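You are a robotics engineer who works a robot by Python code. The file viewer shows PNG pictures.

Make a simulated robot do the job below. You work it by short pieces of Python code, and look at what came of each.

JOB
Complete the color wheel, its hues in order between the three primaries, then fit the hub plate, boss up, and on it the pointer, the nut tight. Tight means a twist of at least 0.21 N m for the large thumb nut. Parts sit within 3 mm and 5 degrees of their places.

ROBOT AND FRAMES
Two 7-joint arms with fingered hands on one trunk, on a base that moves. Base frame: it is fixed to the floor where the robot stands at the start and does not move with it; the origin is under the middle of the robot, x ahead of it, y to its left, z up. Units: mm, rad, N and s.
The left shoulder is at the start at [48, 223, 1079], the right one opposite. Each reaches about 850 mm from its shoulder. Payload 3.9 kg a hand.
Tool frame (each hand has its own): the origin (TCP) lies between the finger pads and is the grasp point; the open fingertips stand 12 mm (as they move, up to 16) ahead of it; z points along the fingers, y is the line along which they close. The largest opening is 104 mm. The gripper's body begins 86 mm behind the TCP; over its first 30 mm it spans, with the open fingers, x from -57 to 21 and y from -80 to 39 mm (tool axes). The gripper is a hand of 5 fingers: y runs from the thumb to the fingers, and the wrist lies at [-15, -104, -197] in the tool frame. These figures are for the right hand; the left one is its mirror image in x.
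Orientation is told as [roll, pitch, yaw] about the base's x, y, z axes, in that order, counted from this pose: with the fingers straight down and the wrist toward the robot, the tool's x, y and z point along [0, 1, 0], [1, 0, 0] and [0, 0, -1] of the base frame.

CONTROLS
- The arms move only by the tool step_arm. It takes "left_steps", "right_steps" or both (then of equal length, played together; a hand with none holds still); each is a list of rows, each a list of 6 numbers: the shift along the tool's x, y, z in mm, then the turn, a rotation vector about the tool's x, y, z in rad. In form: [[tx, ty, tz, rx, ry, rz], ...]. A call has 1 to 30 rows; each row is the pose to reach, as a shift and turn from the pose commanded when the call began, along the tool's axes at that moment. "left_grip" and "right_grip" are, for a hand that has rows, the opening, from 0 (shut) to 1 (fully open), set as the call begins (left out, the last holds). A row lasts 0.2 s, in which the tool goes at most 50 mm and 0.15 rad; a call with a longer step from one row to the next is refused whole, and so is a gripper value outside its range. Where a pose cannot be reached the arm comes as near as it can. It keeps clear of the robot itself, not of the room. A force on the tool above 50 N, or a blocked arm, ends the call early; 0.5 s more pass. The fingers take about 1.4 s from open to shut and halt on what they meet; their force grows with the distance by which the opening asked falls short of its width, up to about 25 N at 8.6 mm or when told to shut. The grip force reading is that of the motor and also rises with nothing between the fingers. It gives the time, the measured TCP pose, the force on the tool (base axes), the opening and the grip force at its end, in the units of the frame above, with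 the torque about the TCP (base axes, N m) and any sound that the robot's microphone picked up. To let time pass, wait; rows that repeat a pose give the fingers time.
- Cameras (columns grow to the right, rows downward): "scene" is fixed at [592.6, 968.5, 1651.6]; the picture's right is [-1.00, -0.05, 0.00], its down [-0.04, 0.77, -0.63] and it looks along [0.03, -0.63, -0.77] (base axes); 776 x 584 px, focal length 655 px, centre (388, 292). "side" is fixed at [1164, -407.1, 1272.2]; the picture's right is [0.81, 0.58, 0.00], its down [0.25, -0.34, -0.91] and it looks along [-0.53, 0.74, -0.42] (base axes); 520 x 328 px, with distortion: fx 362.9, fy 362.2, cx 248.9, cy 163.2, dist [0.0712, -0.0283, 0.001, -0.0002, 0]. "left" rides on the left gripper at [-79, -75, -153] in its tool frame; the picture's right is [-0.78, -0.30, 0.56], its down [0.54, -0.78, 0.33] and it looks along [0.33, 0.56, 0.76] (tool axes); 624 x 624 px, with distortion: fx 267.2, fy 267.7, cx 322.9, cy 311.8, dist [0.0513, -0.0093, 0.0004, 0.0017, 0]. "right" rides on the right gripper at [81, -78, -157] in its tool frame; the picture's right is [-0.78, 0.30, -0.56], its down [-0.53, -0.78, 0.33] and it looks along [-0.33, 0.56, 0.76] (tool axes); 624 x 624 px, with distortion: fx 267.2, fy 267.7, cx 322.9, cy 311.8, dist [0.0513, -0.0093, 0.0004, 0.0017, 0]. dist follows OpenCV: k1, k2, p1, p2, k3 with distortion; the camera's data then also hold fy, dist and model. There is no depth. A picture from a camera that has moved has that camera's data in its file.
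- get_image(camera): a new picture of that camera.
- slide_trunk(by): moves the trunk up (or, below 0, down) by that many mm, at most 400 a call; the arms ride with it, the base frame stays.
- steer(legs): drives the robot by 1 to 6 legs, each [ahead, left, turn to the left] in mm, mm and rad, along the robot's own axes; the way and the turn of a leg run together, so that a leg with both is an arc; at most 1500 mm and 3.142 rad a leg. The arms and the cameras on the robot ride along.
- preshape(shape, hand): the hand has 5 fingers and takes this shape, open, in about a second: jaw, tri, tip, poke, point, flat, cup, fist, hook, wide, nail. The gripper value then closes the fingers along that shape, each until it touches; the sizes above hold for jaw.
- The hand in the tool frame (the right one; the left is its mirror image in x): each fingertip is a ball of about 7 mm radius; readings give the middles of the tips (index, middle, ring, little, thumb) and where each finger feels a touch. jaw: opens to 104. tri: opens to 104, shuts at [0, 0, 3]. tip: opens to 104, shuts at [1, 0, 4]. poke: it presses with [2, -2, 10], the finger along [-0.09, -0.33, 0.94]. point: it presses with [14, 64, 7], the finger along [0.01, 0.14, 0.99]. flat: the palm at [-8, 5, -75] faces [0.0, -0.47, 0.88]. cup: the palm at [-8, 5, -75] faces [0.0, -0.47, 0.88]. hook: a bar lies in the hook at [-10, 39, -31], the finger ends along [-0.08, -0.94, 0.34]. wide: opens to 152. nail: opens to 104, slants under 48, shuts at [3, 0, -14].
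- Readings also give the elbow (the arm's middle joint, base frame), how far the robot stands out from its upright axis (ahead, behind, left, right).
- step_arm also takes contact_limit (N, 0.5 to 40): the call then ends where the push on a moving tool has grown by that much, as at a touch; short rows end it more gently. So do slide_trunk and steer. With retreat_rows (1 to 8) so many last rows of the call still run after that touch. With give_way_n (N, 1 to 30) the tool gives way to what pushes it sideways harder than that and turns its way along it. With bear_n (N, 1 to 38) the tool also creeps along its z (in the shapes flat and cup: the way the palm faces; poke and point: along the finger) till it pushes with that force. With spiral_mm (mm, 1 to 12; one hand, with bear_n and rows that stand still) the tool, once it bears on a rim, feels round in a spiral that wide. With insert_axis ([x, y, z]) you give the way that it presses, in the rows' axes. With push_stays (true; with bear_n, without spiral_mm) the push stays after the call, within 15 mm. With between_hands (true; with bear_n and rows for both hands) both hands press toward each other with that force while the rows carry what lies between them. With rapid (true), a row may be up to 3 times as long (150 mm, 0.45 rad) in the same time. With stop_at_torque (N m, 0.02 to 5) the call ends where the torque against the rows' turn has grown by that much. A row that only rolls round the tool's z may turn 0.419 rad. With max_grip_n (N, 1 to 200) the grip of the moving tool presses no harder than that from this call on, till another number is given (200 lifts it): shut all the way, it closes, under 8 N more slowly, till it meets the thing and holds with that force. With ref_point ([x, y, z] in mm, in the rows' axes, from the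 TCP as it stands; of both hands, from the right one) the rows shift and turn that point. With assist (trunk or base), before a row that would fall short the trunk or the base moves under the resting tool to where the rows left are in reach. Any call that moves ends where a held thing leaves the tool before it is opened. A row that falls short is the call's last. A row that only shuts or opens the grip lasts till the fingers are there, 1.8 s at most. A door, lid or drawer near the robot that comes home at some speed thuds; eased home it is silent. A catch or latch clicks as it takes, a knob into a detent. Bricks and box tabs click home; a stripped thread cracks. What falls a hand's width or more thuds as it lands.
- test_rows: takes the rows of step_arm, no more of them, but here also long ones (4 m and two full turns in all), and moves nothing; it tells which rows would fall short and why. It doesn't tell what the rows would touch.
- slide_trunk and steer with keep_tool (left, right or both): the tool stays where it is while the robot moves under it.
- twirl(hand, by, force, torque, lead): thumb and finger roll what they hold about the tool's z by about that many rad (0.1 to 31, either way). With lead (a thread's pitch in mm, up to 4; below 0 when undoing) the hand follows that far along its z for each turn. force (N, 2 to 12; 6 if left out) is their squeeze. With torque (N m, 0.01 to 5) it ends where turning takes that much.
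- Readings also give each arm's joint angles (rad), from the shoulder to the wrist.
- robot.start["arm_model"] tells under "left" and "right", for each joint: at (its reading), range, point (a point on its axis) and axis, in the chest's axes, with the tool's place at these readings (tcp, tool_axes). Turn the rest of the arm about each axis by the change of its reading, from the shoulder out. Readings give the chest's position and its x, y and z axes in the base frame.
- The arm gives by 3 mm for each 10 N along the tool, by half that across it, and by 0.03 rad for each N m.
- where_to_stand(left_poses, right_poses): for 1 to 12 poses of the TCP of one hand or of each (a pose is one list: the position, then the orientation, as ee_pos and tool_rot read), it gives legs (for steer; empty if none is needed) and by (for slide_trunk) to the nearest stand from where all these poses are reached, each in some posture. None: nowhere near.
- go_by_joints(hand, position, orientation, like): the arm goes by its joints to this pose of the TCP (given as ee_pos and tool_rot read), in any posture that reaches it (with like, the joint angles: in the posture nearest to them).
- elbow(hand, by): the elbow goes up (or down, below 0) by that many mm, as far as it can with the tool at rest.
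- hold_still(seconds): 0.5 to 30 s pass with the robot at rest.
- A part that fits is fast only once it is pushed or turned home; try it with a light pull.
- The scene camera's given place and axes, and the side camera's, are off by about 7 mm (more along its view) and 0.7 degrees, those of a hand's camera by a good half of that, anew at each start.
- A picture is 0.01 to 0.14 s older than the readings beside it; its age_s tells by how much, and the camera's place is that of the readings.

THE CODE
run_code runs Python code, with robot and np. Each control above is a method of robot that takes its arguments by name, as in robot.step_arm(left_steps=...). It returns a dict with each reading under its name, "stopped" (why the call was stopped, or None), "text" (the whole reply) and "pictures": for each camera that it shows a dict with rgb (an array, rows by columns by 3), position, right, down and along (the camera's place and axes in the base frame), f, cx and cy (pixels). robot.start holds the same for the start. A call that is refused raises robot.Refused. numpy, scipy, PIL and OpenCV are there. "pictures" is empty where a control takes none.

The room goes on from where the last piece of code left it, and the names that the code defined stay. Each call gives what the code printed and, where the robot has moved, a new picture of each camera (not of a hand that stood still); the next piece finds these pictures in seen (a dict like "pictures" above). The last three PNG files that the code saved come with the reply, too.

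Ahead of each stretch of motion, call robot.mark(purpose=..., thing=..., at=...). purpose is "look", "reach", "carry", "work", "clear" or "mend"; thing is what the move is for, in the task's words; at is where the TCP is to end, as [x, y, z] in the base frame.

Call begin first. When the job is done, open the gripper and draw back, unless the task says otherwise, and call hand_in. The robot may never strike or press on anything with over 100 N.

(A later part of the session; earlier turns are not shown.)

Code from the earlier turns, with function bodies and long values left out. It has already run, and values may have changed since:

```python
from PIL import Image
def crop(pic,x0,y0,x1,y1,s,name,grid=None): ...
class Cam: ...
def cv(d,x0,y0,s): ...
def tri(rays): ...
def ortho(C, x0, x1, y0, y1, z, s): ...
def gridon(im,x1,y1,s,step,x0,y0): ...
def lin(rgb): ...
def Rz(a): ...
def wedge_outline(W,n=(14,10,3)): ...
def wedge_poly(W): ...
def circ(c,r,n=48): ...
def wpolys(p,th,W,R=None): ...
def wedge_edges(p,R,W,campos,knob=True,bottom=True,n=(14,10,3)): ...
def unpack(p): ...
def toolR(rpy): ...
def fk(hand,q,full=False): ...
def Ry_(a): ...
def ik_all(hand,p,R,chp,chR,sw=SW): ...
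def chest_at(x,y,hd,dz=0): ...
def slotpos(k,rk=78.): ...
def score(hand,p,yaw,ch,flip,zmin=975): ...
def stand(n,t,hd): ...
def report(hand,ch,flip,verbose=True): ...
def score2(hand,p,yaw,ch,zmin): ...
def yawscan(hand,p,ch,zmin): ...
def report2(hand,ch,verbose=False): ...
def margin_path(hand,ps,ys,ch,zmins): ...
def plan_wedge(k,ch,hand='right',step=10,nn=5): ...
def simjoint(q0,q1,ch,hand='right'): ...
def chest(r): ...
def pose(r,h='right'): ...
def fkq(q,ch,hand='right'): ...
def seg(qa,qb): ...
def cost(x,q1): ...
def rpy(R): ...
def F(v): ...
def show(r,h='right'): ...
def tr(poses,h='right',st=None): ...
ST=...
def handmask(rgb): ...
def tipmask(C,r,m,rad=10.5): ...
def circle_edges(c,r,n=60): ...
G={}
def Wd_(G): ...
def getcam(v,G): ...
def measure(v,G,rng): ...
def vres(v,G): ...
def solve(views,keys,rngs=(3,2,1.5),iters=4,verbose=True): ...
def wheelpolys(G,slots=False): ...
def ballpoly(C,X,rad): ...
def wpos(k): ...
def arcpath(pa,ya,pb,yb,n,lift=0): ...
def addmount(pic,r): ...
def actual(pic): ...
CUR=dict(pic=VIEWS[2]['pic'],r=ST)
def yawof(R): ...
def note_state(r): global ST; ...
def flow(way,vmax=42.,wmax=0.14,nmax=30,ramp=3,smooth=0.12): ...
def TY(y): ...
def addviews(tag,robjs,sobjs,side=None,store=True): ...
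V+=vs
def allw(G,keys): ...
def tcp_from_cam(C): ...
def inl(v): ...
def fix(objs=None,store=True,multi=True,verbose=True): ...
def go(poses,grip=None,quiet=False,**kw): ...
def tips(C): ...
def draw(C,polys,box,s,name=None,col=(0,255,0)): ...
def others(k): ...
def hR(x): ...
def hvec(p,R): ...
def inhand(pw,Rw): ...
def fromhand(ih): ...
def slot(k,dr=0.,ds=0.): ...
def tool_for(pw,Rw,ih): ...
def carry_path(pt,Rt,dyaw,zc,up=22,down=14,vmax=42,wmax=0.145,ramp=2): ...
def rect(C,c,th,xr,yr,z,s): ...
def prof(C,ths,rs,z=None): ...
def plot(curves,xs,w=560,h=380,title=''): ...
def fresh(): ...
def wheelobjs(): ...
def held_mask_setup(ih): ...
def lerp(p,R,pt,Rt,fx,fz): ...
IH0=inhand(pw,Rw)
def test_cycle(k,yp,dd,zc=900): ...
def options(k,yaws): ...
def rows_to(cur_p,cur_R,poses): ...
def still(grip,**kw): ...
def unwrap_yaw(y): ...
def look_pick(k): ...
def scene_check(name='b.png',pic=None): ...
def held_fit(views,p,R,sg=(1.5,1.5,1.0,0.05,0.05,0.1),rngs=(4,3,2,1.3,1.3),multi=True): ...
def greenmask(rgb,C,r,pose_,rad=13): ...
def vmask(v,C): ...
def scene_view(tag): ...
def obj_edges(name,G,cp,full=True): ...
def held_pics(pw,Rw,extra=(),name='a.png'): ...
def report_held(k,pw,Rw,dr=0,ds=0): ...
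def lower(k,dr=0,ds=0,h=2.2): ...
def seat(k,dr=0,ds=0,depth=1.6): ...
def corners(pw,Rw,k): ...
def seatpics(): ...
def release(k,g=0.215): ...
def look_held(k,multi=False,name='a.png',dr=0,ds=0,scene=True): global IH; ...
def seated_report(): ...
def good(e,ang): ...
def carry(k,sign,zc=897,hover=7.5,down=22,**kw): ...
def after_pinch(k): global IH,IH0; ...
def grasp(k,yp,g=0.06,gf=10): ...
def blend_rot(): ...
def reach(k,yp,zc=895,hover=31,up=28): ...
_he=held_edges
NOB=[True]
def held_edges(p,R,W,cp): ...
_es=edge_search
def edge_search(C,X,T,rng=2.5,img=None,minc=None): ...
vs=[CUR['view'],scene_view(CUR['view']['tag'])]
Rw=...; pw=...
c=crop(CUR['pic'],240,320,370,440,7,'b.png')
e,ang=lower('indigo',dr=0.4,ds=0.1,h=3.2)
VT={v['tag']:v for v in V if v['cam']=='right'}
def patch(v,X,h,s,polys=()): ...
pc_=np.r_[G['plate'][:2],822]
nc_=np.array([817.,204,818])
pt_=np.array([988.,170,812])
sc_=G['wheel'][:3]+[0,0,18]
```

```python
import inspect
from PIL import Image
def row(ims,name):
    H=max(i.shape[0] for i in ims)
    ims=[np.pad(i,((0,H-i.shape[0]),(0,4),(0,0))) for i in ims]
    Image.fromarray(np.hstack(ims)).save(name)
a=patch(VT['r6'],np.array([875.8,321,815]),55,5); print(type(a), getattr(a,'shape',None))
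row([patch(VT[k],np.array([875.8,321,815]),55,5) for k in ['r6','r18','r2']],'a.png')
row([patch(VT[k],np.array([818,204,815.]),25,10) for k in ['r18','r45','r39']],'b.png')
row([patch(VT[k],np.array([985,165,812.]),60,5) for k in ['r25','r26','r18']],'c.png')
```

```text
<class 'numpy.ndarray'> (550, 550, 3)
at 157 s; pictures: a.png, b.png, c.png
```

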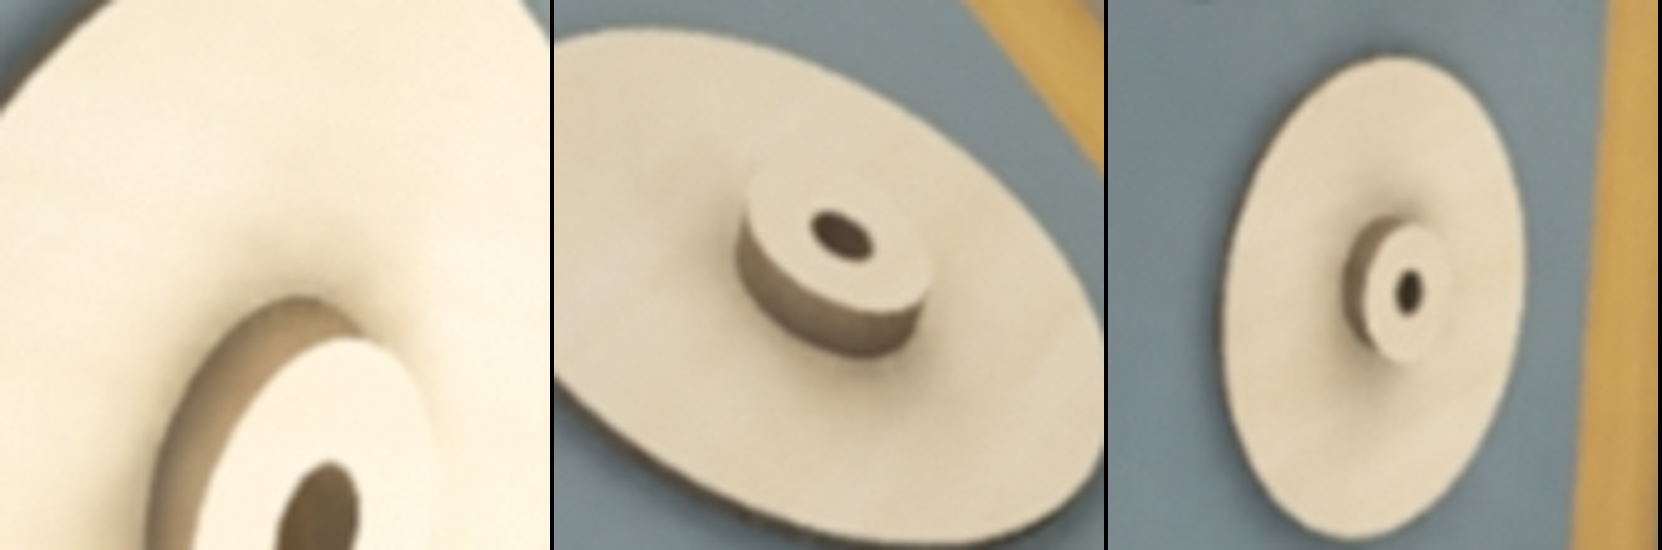

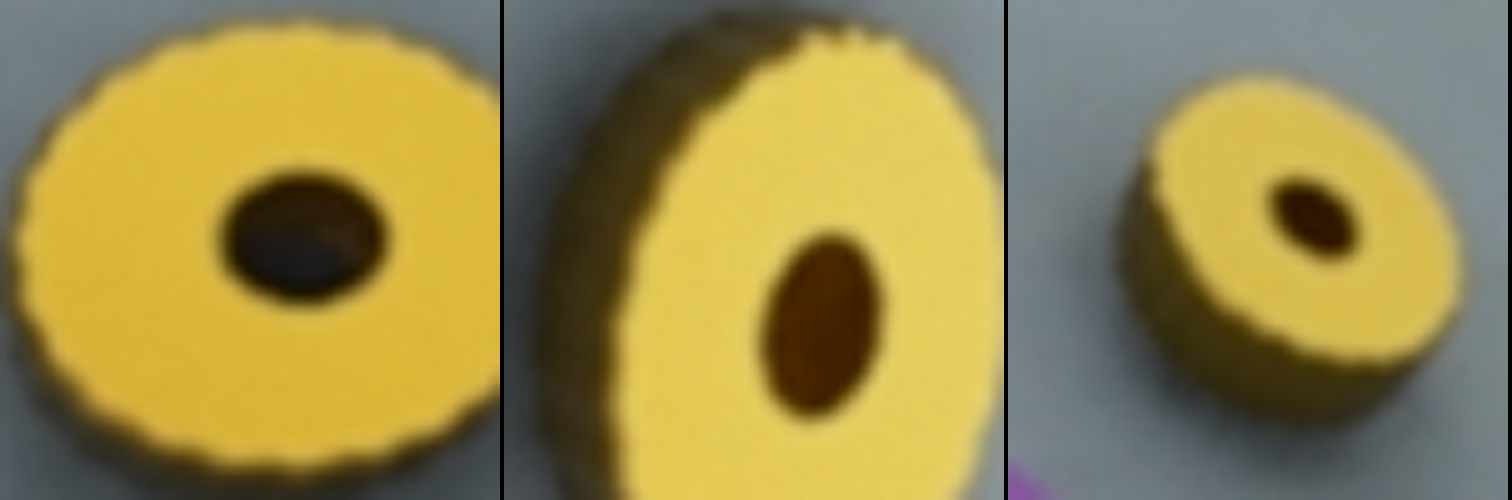

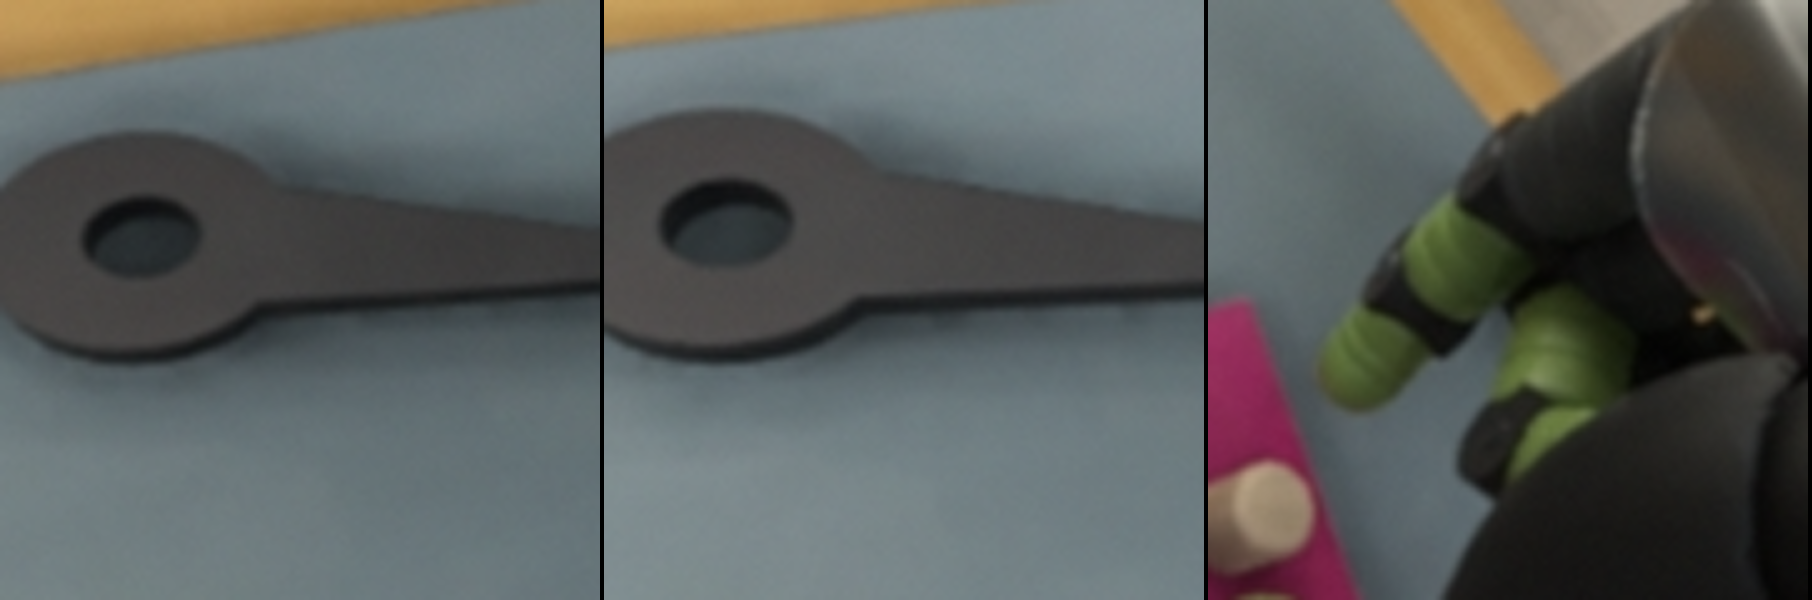

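```python
import cv2
from scipy.optimize import least_squares
from scipy.ndimage import map_coordinates, gaussian_filter
from scipy.spatial.transform import Rotation as Rot
_IC={}
def fimg(C):
    k=id(C.rgb)
    if k not in _IC:
        if len(_IC)>30: _IC.clear()
        _IC[k]=(C.rgb,gaussian_filter(C.rgb.astype(float),(0.6,0.6,0)))
    return _IC[k][1]
def es2(C,X,T,rng=3,minc=6,mask=None):
    u=C.proj(X); u2=C.proj(X+T*0.3); t=u2-u; t/=np.linalg.norm(t,axis=1)[:,None]+1e-9
    n=np.c_[-t[:,1],t[:,0]]
    s=np.arange(-rng-1,rng+1.01,0.25)
    im=fimg(C); H,W=im.shape[:2]
    prof=0
    for o in (-0.7,0,0.7):
        P=u[:,None,:]+n[:,None,:]*s[None,:,None]+t[:,None,:]*o
        prof=prof+np.stack([map_coordinates(im[...,c],[P[...,1],P[...,0]],order=1,mode='nearest') for c in range(3)],-1)/3
    g=np.linalg.norm(prof[:,4:]-prof[:,:-4],axis=2); ss=s[2:-2]
    j=np.argmax(g[:,1:-1],1)+1; i=np.arange(len(j))
    a,b,c=g[i,j-1],g[i,j],g[i,j+1]
    d=np.clip(0.5*(a-c)/(a-2*b+c-1e-9),-1,1)
    off=ss[j]+d*0.25
    ok=(b>minc)&(j>1)&(j<g.shape[1]-2)&(u[:,0]>3)&(u[:,0]<W-4)&(u[:,1]>3)&(u[:,1]<H-4)
    if mask is not None:
        ui=np.clip(np.round(u).astype(int),0,[W-1,H-1]); ok&=~mask[ui[:,1],ui[:,0]].astype(bool)
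    return u+n*off[:,None],n,ok,b
def cedge(c,r,n=40,R=None,a0=0,a1=2*np.pi):
    a=np.linspace(a0,a1,n,endpoint=False)+(a1-a0)/n/2
    X=np.c_[r*np.cos(a),r*np.sin(a),0*a]; T=np.c_[-np.sin(a),np.cos(a),0*a]
    if R is not None: X=X@R.T; T=T@R.T
    return X+np.array(c),T
def near_arc(c,r,cp,n=16,half=1.2,R=None):
    d=np.array(cp)-np.array(c)
    if R is not None: d=R.T@d
    a=np.arctan2(d[1],d[0]); return cedge(c,r,n,R,a-half,a+half)
def cat(L): return np.vstack([l[0] for l in L]),np.vstack([l[1] for l in L])
def mfit(model,p0,cams,free=None,rngs=(4,2.5,1.5),masks=None,prior=None,minc=6,verbose=True):
    p=np.array(p0,float); free=list(range(len(p))) if free is None else list(free); p00=p.copy()
    for rng in rngs:
        ms=[]
        for i,C in enumerate(cams):
            X,T=model(p,C,i); ms.append(es2(C,X,T,rng,minc,None if masks is None else masks[i]))
        def res(q):
            pp=p.copy(); pp[free]=q; out=[]
            for i,(C,(m,n,ok,b)) in enumerate(zip(cams,ms)):
                X,T=model(pp,C,i); out.append((((C.proj(X)-m)*n).sum(1))[ok])
            if prior is not None: out.append(((pp-p00)/np.array(prior))[free]*0.3)
            return np.concatenate(out)
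        s=least_squares(res,p[free],loss='cauchy',f_scale=0.4,x_scale='jac'); p[free]=s.x
    r=res(p[free])
    if verbose: print('fit',np.round(p,2),'n',len(r),'inl',int((abs(r)<0.6).sum()),'med',round(float(np.median(abs(r))),2))
    return p
def showfit(model,p,cams,X0,h,s,name):
    ims=[]
    for i,C in enumerate(cams):
        u=C.proj(np.array([X0],float))[0]; H,W=C.rgb.shape[:2]
        x0=int(np.clip(u[0]-h,0,W-2*h)); y0=int(np.clip(u[1]-h,0,H-2*h))
        im=cv2.resize(np.ascontiguousarray(C.rgb[y0:y0+2*h,x0:x0+2*h]),None,fx=s,fy=s,interpolation=cv2.INTER_CUBIC)
        for q in C.proj(model(p,C,i)[0]):
            cv2.circle(im,(int(round(((q[0]-x0+0.5)*s-0.5)*16)),int(round(((q[1]-y0+0.5)*s-0.5)*16))),24,(255,0,60),-1,cv2.LINE_AA,4)
        ims.append(im)
    if name: row(ims,name)
    return ims
def m_plate(p,C,i):
    x,y,zd,Rd,zb,Rb,rh=p[:7]
    dx,dy=(p[7+2*(i-1):9+2*(i-1)] if i>0 and len(p)>7 else (0,0))
    x+=dx;y+=dy
    return cat([cedge((x,y,zd),Rd,60),near_arc((x,y,zb),Rb,C.pos,20,1.4),near_arc((x,y,zd),Rb,C.pos,16,1.1),cedge((x,y,zb),rh,24)])
cams=[getcam(VT[k],G) for k in ['r6','r18','r2','r13']]
pp=mfit(m_plate,[875.8,321,812.8,46,823.5,13,4.3],cams,rngs=(6,4,2.5,1.5))
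showfit(m_plate,pp,cams[:3],(875.8,321,815),90,3,'a.png')
def m_nut(p,C,i):
    x,y,zt,R,rh,zb=p[:6]
    dx,dy=(p[6+2*(i-1):8+2*(i-1)] if i>0 and len(p)>6 else (0,0))
    x+=dx;y+=dy
    return cat([cedge((x,y,zt),R,40),cedge((x,y,zt),rh,24),near_arc((x,y,zb),R,C.pos,16,1.1)])
cn=[getcam(VT[k],G) for k in ['r18','r45','r39','r51']]
pn=mfit(m_nut,[818,204,821,14.5,4,808.5],cn,rngs=(6,4,2.5,1.5))
showfit(m_nut,pn,cn,(818,204,815),40,5,'b.png')
```

```text
fit [875.8  320.95 812.81  46.03 823.68  12.89   4.19] n 328 inl 314 med 0.12
fit [819.23 202.88 822.07  13.51   4.05 810.2 ] n 228 inl 212 med 0.21
at 157 s; pictures: a.png, b.png
```

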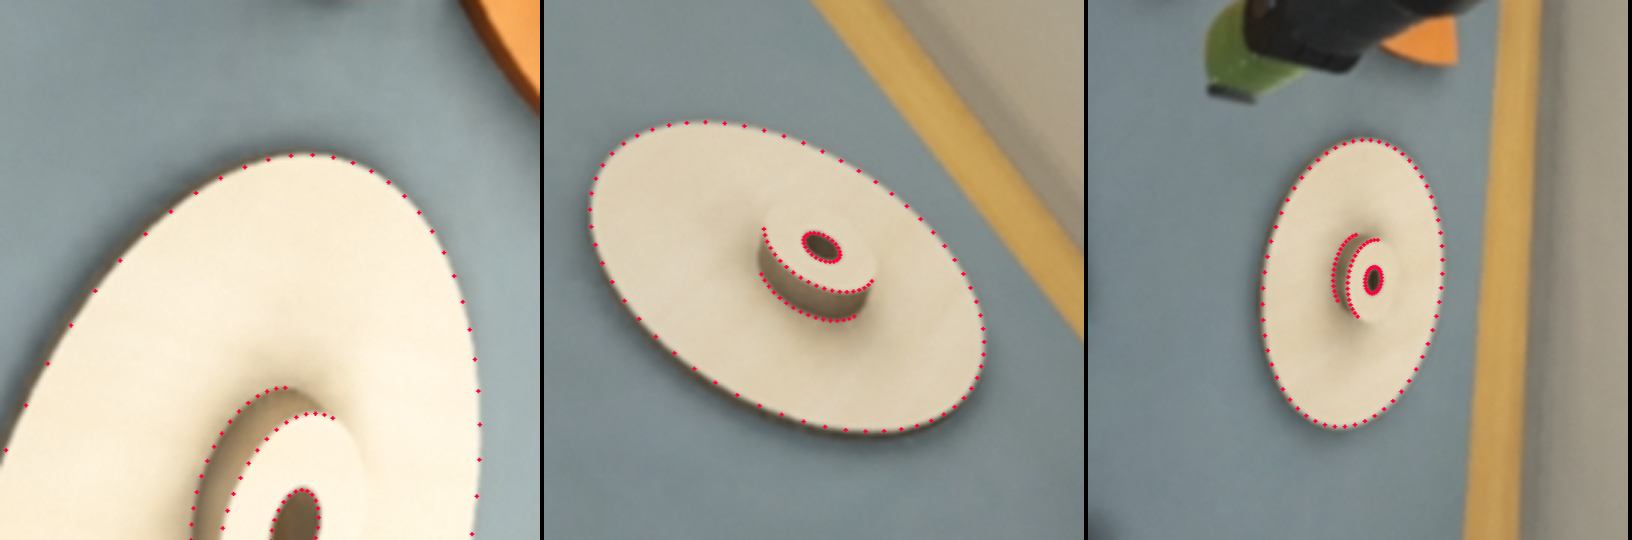

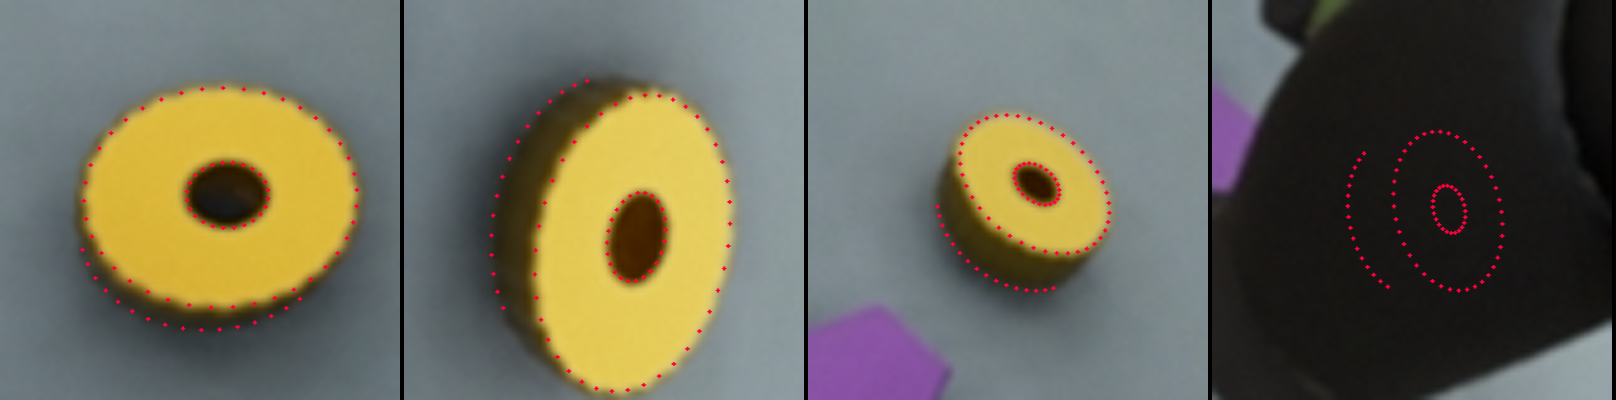

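```python
def ledge(a,b,n):
    a=np.array(a,float);b=np.array(b,float); t=(np.arange(n)+0.5)/n
    return a+np.outer(t,b-a), np.tile((b-a)/np.linalg.norm(b-a),(n,1))
for k in ['r25','r26','r27']:
    C=getcam(VT[k],G); print(k,np.round(C.pos,1),C.proj(np.array([[989,184,812.5]])))
ims=[]
for k in ['r25','r26']:
    C=getcam(VT[k],G)
    im=rect(C,np.array([988.,150.]),0,(-40,40),(-60,60),812.5,6)
    ims.append(im)
row(ims,'a.png')
row([patch(VT[k],np.array([623,617.7,850.]),45,6) for k in ['r11','r44','r62']],'b.png')
for k in VT:
    C=getcam(VT[k],G); u=C.proj(np.array([[989,184,812.5]]))[0]; d=np.linalg.norm(C.pos-[989,184,812.5])
    if 0<u[0]<624 and 0<u[1]<624 and (np.array([989,184,812.5])-C.pos)@C.R[:,2]>0 and d<420: print(k,np.round(u),round(d),end=' | ')
```

```text
r25 [ 935.2  152.8 1001.1] [[ 62.822 331.461]]
r26 [934.2 151.8 985.7] [[ 49.519 319.366]]
r27 [932.8 151.  986.4] [[ 46.839 316.703]]
r18 [350. 305.] 278 | r19 [362. 301.] 265 | r20 [362. 301.] 264 | r25 [ 63. 331.] 199 | r26 [ 50. 319.] 185 | r27 [ 47. 317.] 186 | r39 [372. 222.] 376 | r40 [384. 213.] 373 | r41 [384. 212.] 371 | r51 [479. 541.] 371 | r52 [501. 553.] 362 | r53 [499. 550.] 362 |
at 157 s; pictures: a.png, b.png
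```

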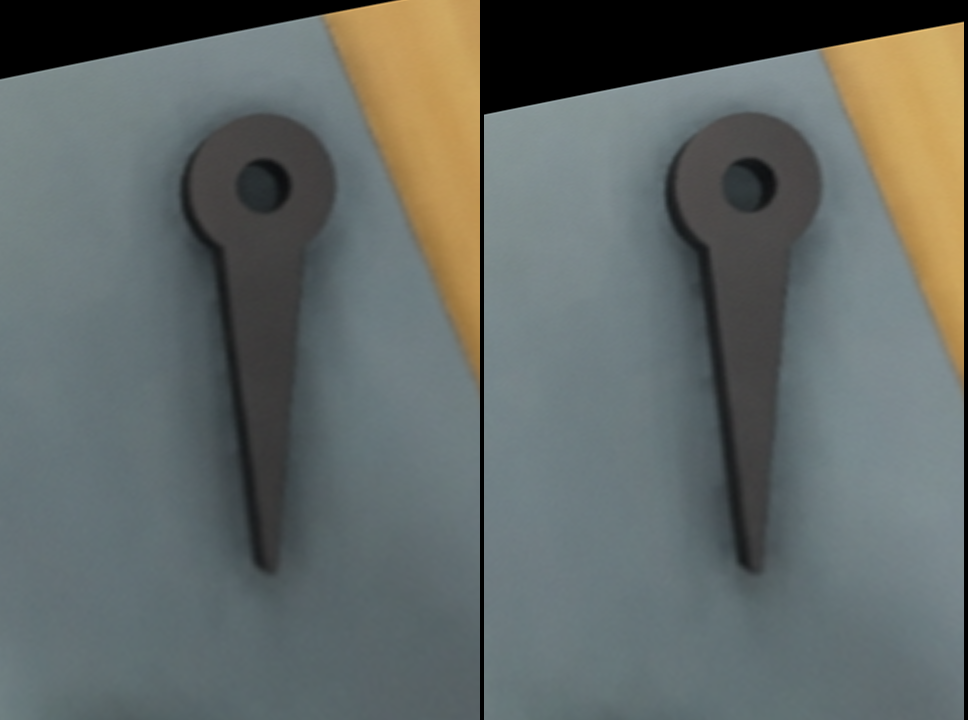

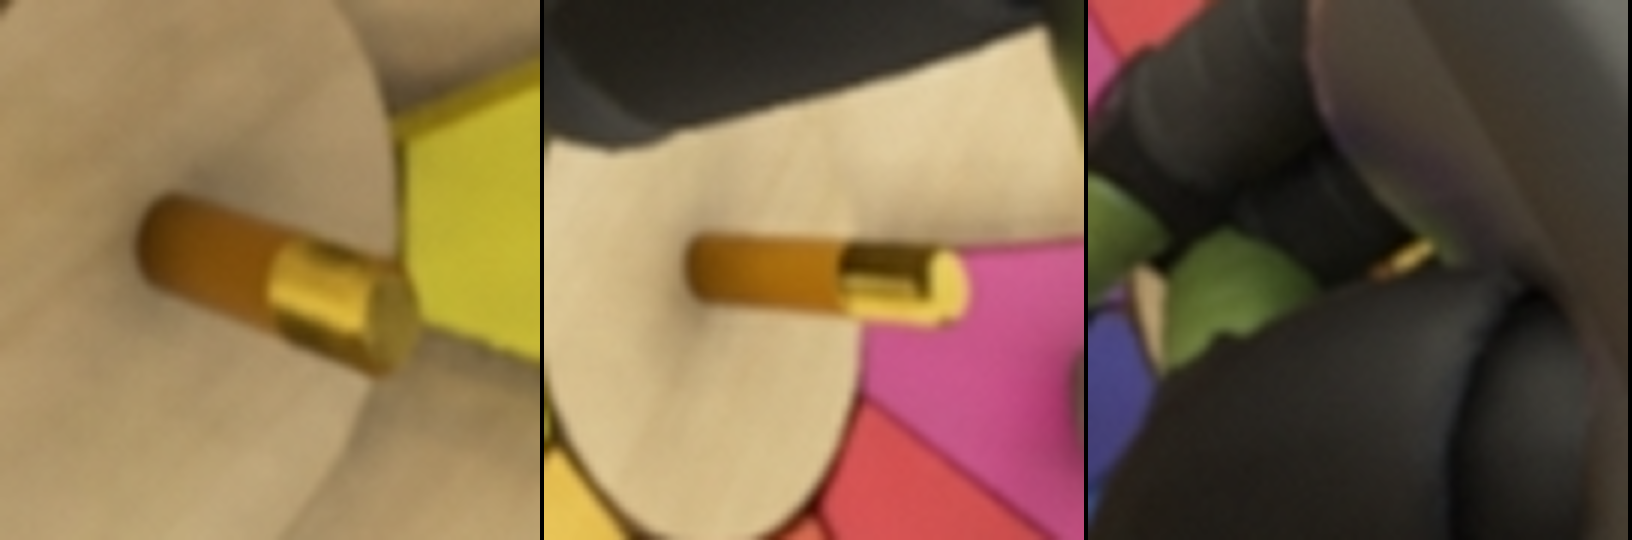

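```python
def ptr_edges(c,R,dims,cp,bottom=True):
    Rr,rh,L,w0,w1,th=dims   # origin: centre of the top face of the ring; tail along local +x
    x0=np.sqrt(Rr**2-w0**2); a=np.arctan2(w0,x0)
    E=[cedge((0,0,0),Rr,30,None,a+0.1,2*np.pi-a-0.1),cedge((0,0,0),rh,20),
       ledge((x0+1,w0,0),(L-1,w1,0),14),ledge((x0+1,-w0,0),(L-1,-w1,0),14),ledge((L,-w1*0.6,0),(L,w1*0.6,0),2)]
    if bottom:
        d=R.T@(cp-c); sg=np.sign(d[1])
        E.append(ledge((x0+1,sg*w0,-th),(L-1,sg*w1,-th),10))
    X,T=cat(E); return X@R.T+c,T@R.T
def m_ptr(p,C,i):
    return ptr_edges(np.array(p[:3]),Rz(p[3]) if Rz(0).shape==(3,3) else None,p[4:10],C.pos)
print(Rz(0.1))
cp_=[getcam(VT[k],G) for k in ['r25','r26','r27']]
pt_=mfit(m_ptr,[992,179,812.5,-np.pi/2+0.01,12,4.5,65,6.8,1.5,3],cp_,free=[0,1,3,4,5,6,7,8,9],rngs=(3,2,1.5),minc=4)
showfit(m_ptr,pt_,cp_[:2],(992,155,812),90,5,'a.png')
def m_stud(p,C,i):
    x,y,zt,r,zb,zm=p
    d=C.pos-np.array([x,y,0]); d[2]=0; d/=np.linalg.norm(d); n=np.array([-d[1],d[0],0])
    c=np.array([x,y,0.])
    a=np.arctan2(d[1],d[0])
    return cat([cedge((x,y,zt),r,10,None,a+np.pi-1.3,a+np.pi+1.3),near_arc((x,y,zb),r,C.pos,10,1.2),near_arc((x,y,zm),r,C.pos,8,1.0),
      ledge(c+n*r+[0,0,zb+2],c+n*r+[0,0,zt-1],14),ledge(c-n*r+[0,0,zb+2],c-n*r+[0,0,zt-1],14)])
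good=[]
for k in ['r8','r10','r11','r15','r16','r17','r21','r22','r24','r28','r30','r32','r36','r37','r38','r42','r43','r44','r48','r49','r50','r54','r56','r60']:
    C=getcam(VT[k],G); u=C.proj(np.array([[623,617.7,850]]))[0]
    if 20<u[0]<604 and 20<u[1]<604: good.append(k)
print(good)
cs=[getcam(VT[k],G) for k in good]
ims=showfit(m_stud,[623.1,617.75,866,3.9,831,853],cs,(623,617.7,850),35,4,None)
while len(ims)%6: ims.append(ims[0]*0)
Image.fromarray(np.vstack([np.hstack(ims[i:i+6]) for i in range(0,len(ims),6)])).save('b.png')
```

```text
[[ 0.995 -0.1    0.   ]
 [ 0.1    0.995  0.   ]
 [ 0.     0.     1.   ]]
fit [991.85 179.09 812.5   -1.57  12.2    4.55  65.76   7.4    2.05   0.46] n 216 inl 148 med 0.36
['r8', 'r10', 'r11', 'r15', 'r16', 'r17', 'r21', 'r22', 'r24', 'r28', 'r30', 'r32', 'r36', 'r37', 'r38', 'r42', 'r43', 'r44', 'r48', 'r49', 'r50', 'r54', 'r56', 'r60']
at 157 s; pictures: a.png, b.png
```

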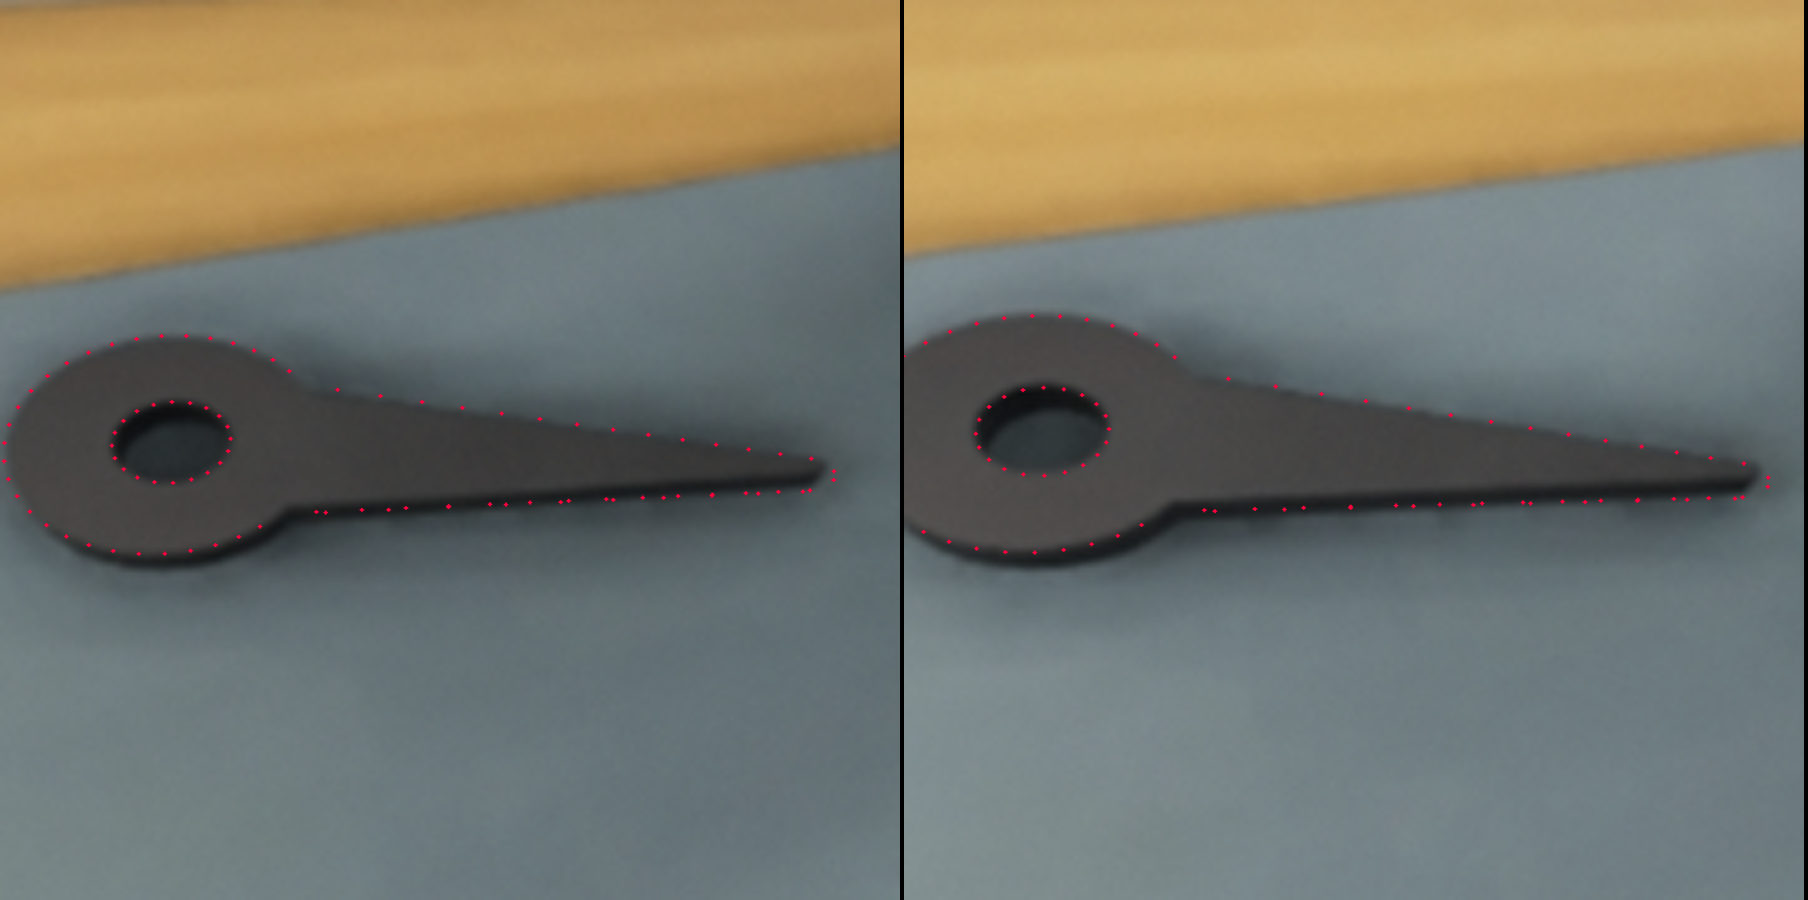

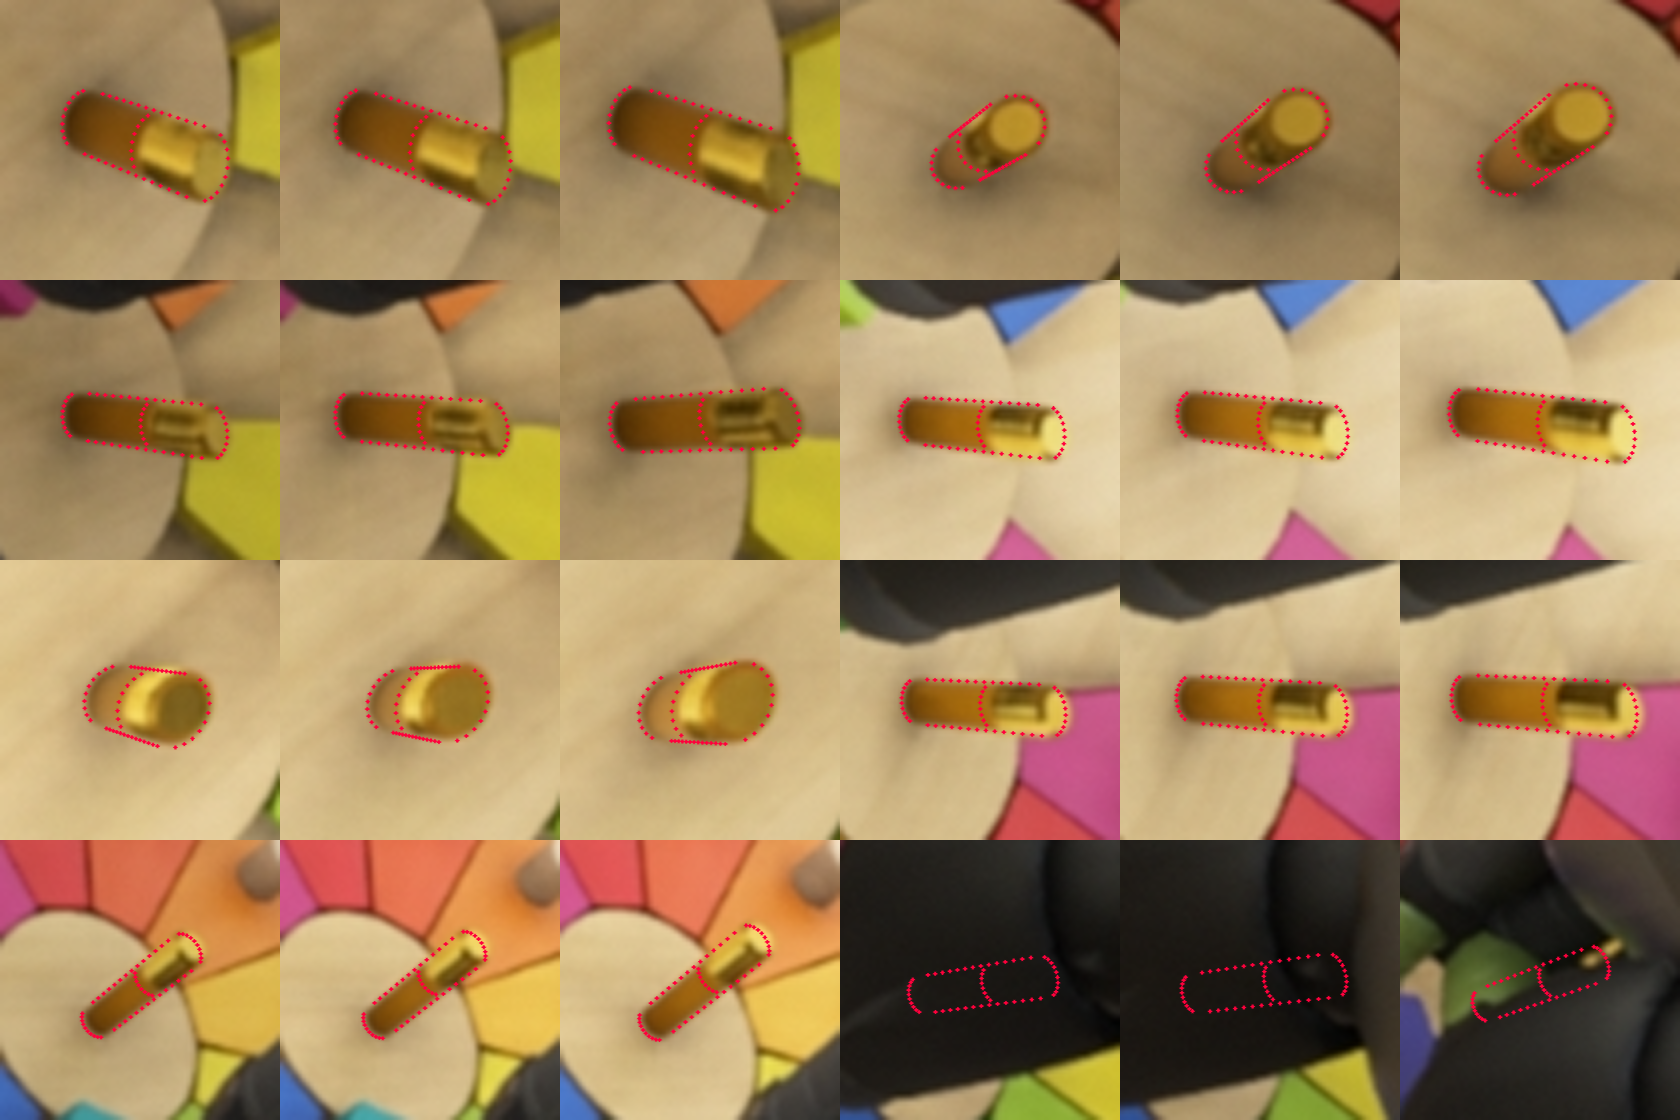

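```python
ps=mfit(m_stud,[623.1,617.75,866,3.9,831,853],cs[:21],rngs=(2,1.5,1))
def m_ptr2(p,C,i):
    return ptr_edges(np.array(p[:3]),Rz(p[3]),p[4:10],C.pos)
pt_=mfit(m_ptr2,[991.85,179.09,812.5,-1.565,12.1,4.5,64.5,6.5,1.2,3.2],cp_,free=[0,1,3,4,5,6,7,8,9],rngs=(1.2,1,0.8),minc=4)
showfit(m_ptr2,pt_,cp_[:2],(992,155,812),90,5,'a.png')
sc=robot.get_image(camera='scene')['pictures']['scene']; sd=robot.get_image(camera='side')['pictures']['side']
Image.fromarray(cv2.resize(sc['rgb'],None,fx=2,fy=2,interpolation=cv2.INTER_CUBIC)).save('b.png')
Image.fromarray(cv2.resize(sd['rgb'],None,fx=3,fy=3,interpolation=cv2.INTER_CUBIC)).save('c.png')
print(ST['text'])
```

```text
fit [623.11 617.66 866.74   3.81 831.49 855.46] n 1057 inl 932 med 0.24
fit [991.97 179.12 812.5   -1.57  12.17   4.54  64.49   6.3    1.38   3.79] n 168 inl 143 med 0.29
time_s: 157.1
left_ee_pos: [-3.5, 871.9, 1114.8]
left_tool_rot: [-0.002, 0.002, 0.832]
left_force: [0.7, 0.3, 0.2]
left_moment: [0.0, 0.0, 0.02]
left_finger_gap: 103.5
left_finger_force: 0.0
left_shape: jaw
left_fingertips: [[-6.3, 57.7, 3.4], [11.2, 58.3, 4.0], [28.1, 59.8, 0.8], [42.9, 57.3, -18.8], [-0.1, -58.7, 2.1]]
left_joint angles: [0.452, 1.639, 0.429, 1.895, 1.667, -1.655, 0.353]
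left_elbow: [-292.6, 700.3, 1119.0]
right_ee_pos: [592.3, 689.5, 844.8]
right_tool_rot: [-0.024, -0.026, -0.397]
right_force: [0.1, -0.7, 0.8]
right_moment: [0.02, -0.02, 0.03]
right_finger_gap: 8.6
right_finger_force: 6.7
right_shape: tip
right_fingertips: [[0.7, 10.9, 4.3], [-7.8, -1.5, -59.5], [-25.1, -4.5, -65.0], [-36.4, -4.7, -71.1], [-0.3, -13.1, 2.0]]
right_touch: [[1.0, 6.7, 3.4], -, -, -, [0.6, -7.0, 3.4]]
right_joint angles: [1.735, 0.049, -1.836, 0.892, 1.185, -1.728, 2.053]
right_elbow: [493.9, 419.5, 1089.3]
right joints allow a turn about the tool's z of: [0.349, -2.967]
trunk travel left (down, up): [-205.0, 187.0]
robot x, y, heading: [78.0, 291.9, 0.834]
stands out: [676.0, 413.0, 615.0, 294.0]
chest position: [82.0, 297.1, 1088.7]
chest axes: [[0.667, 0.7343, -0.1262], [-0.7404, 0.6722, -0.0021], [0.0833, 0.0949, 0.992]]
stopped in row 6 (right hand): the force on the tool changed by as much as was asked; the commanded pose now lies on the row's line, as far along as the tool got
at 157 s; pictures: a.png, b.png, c.png
```

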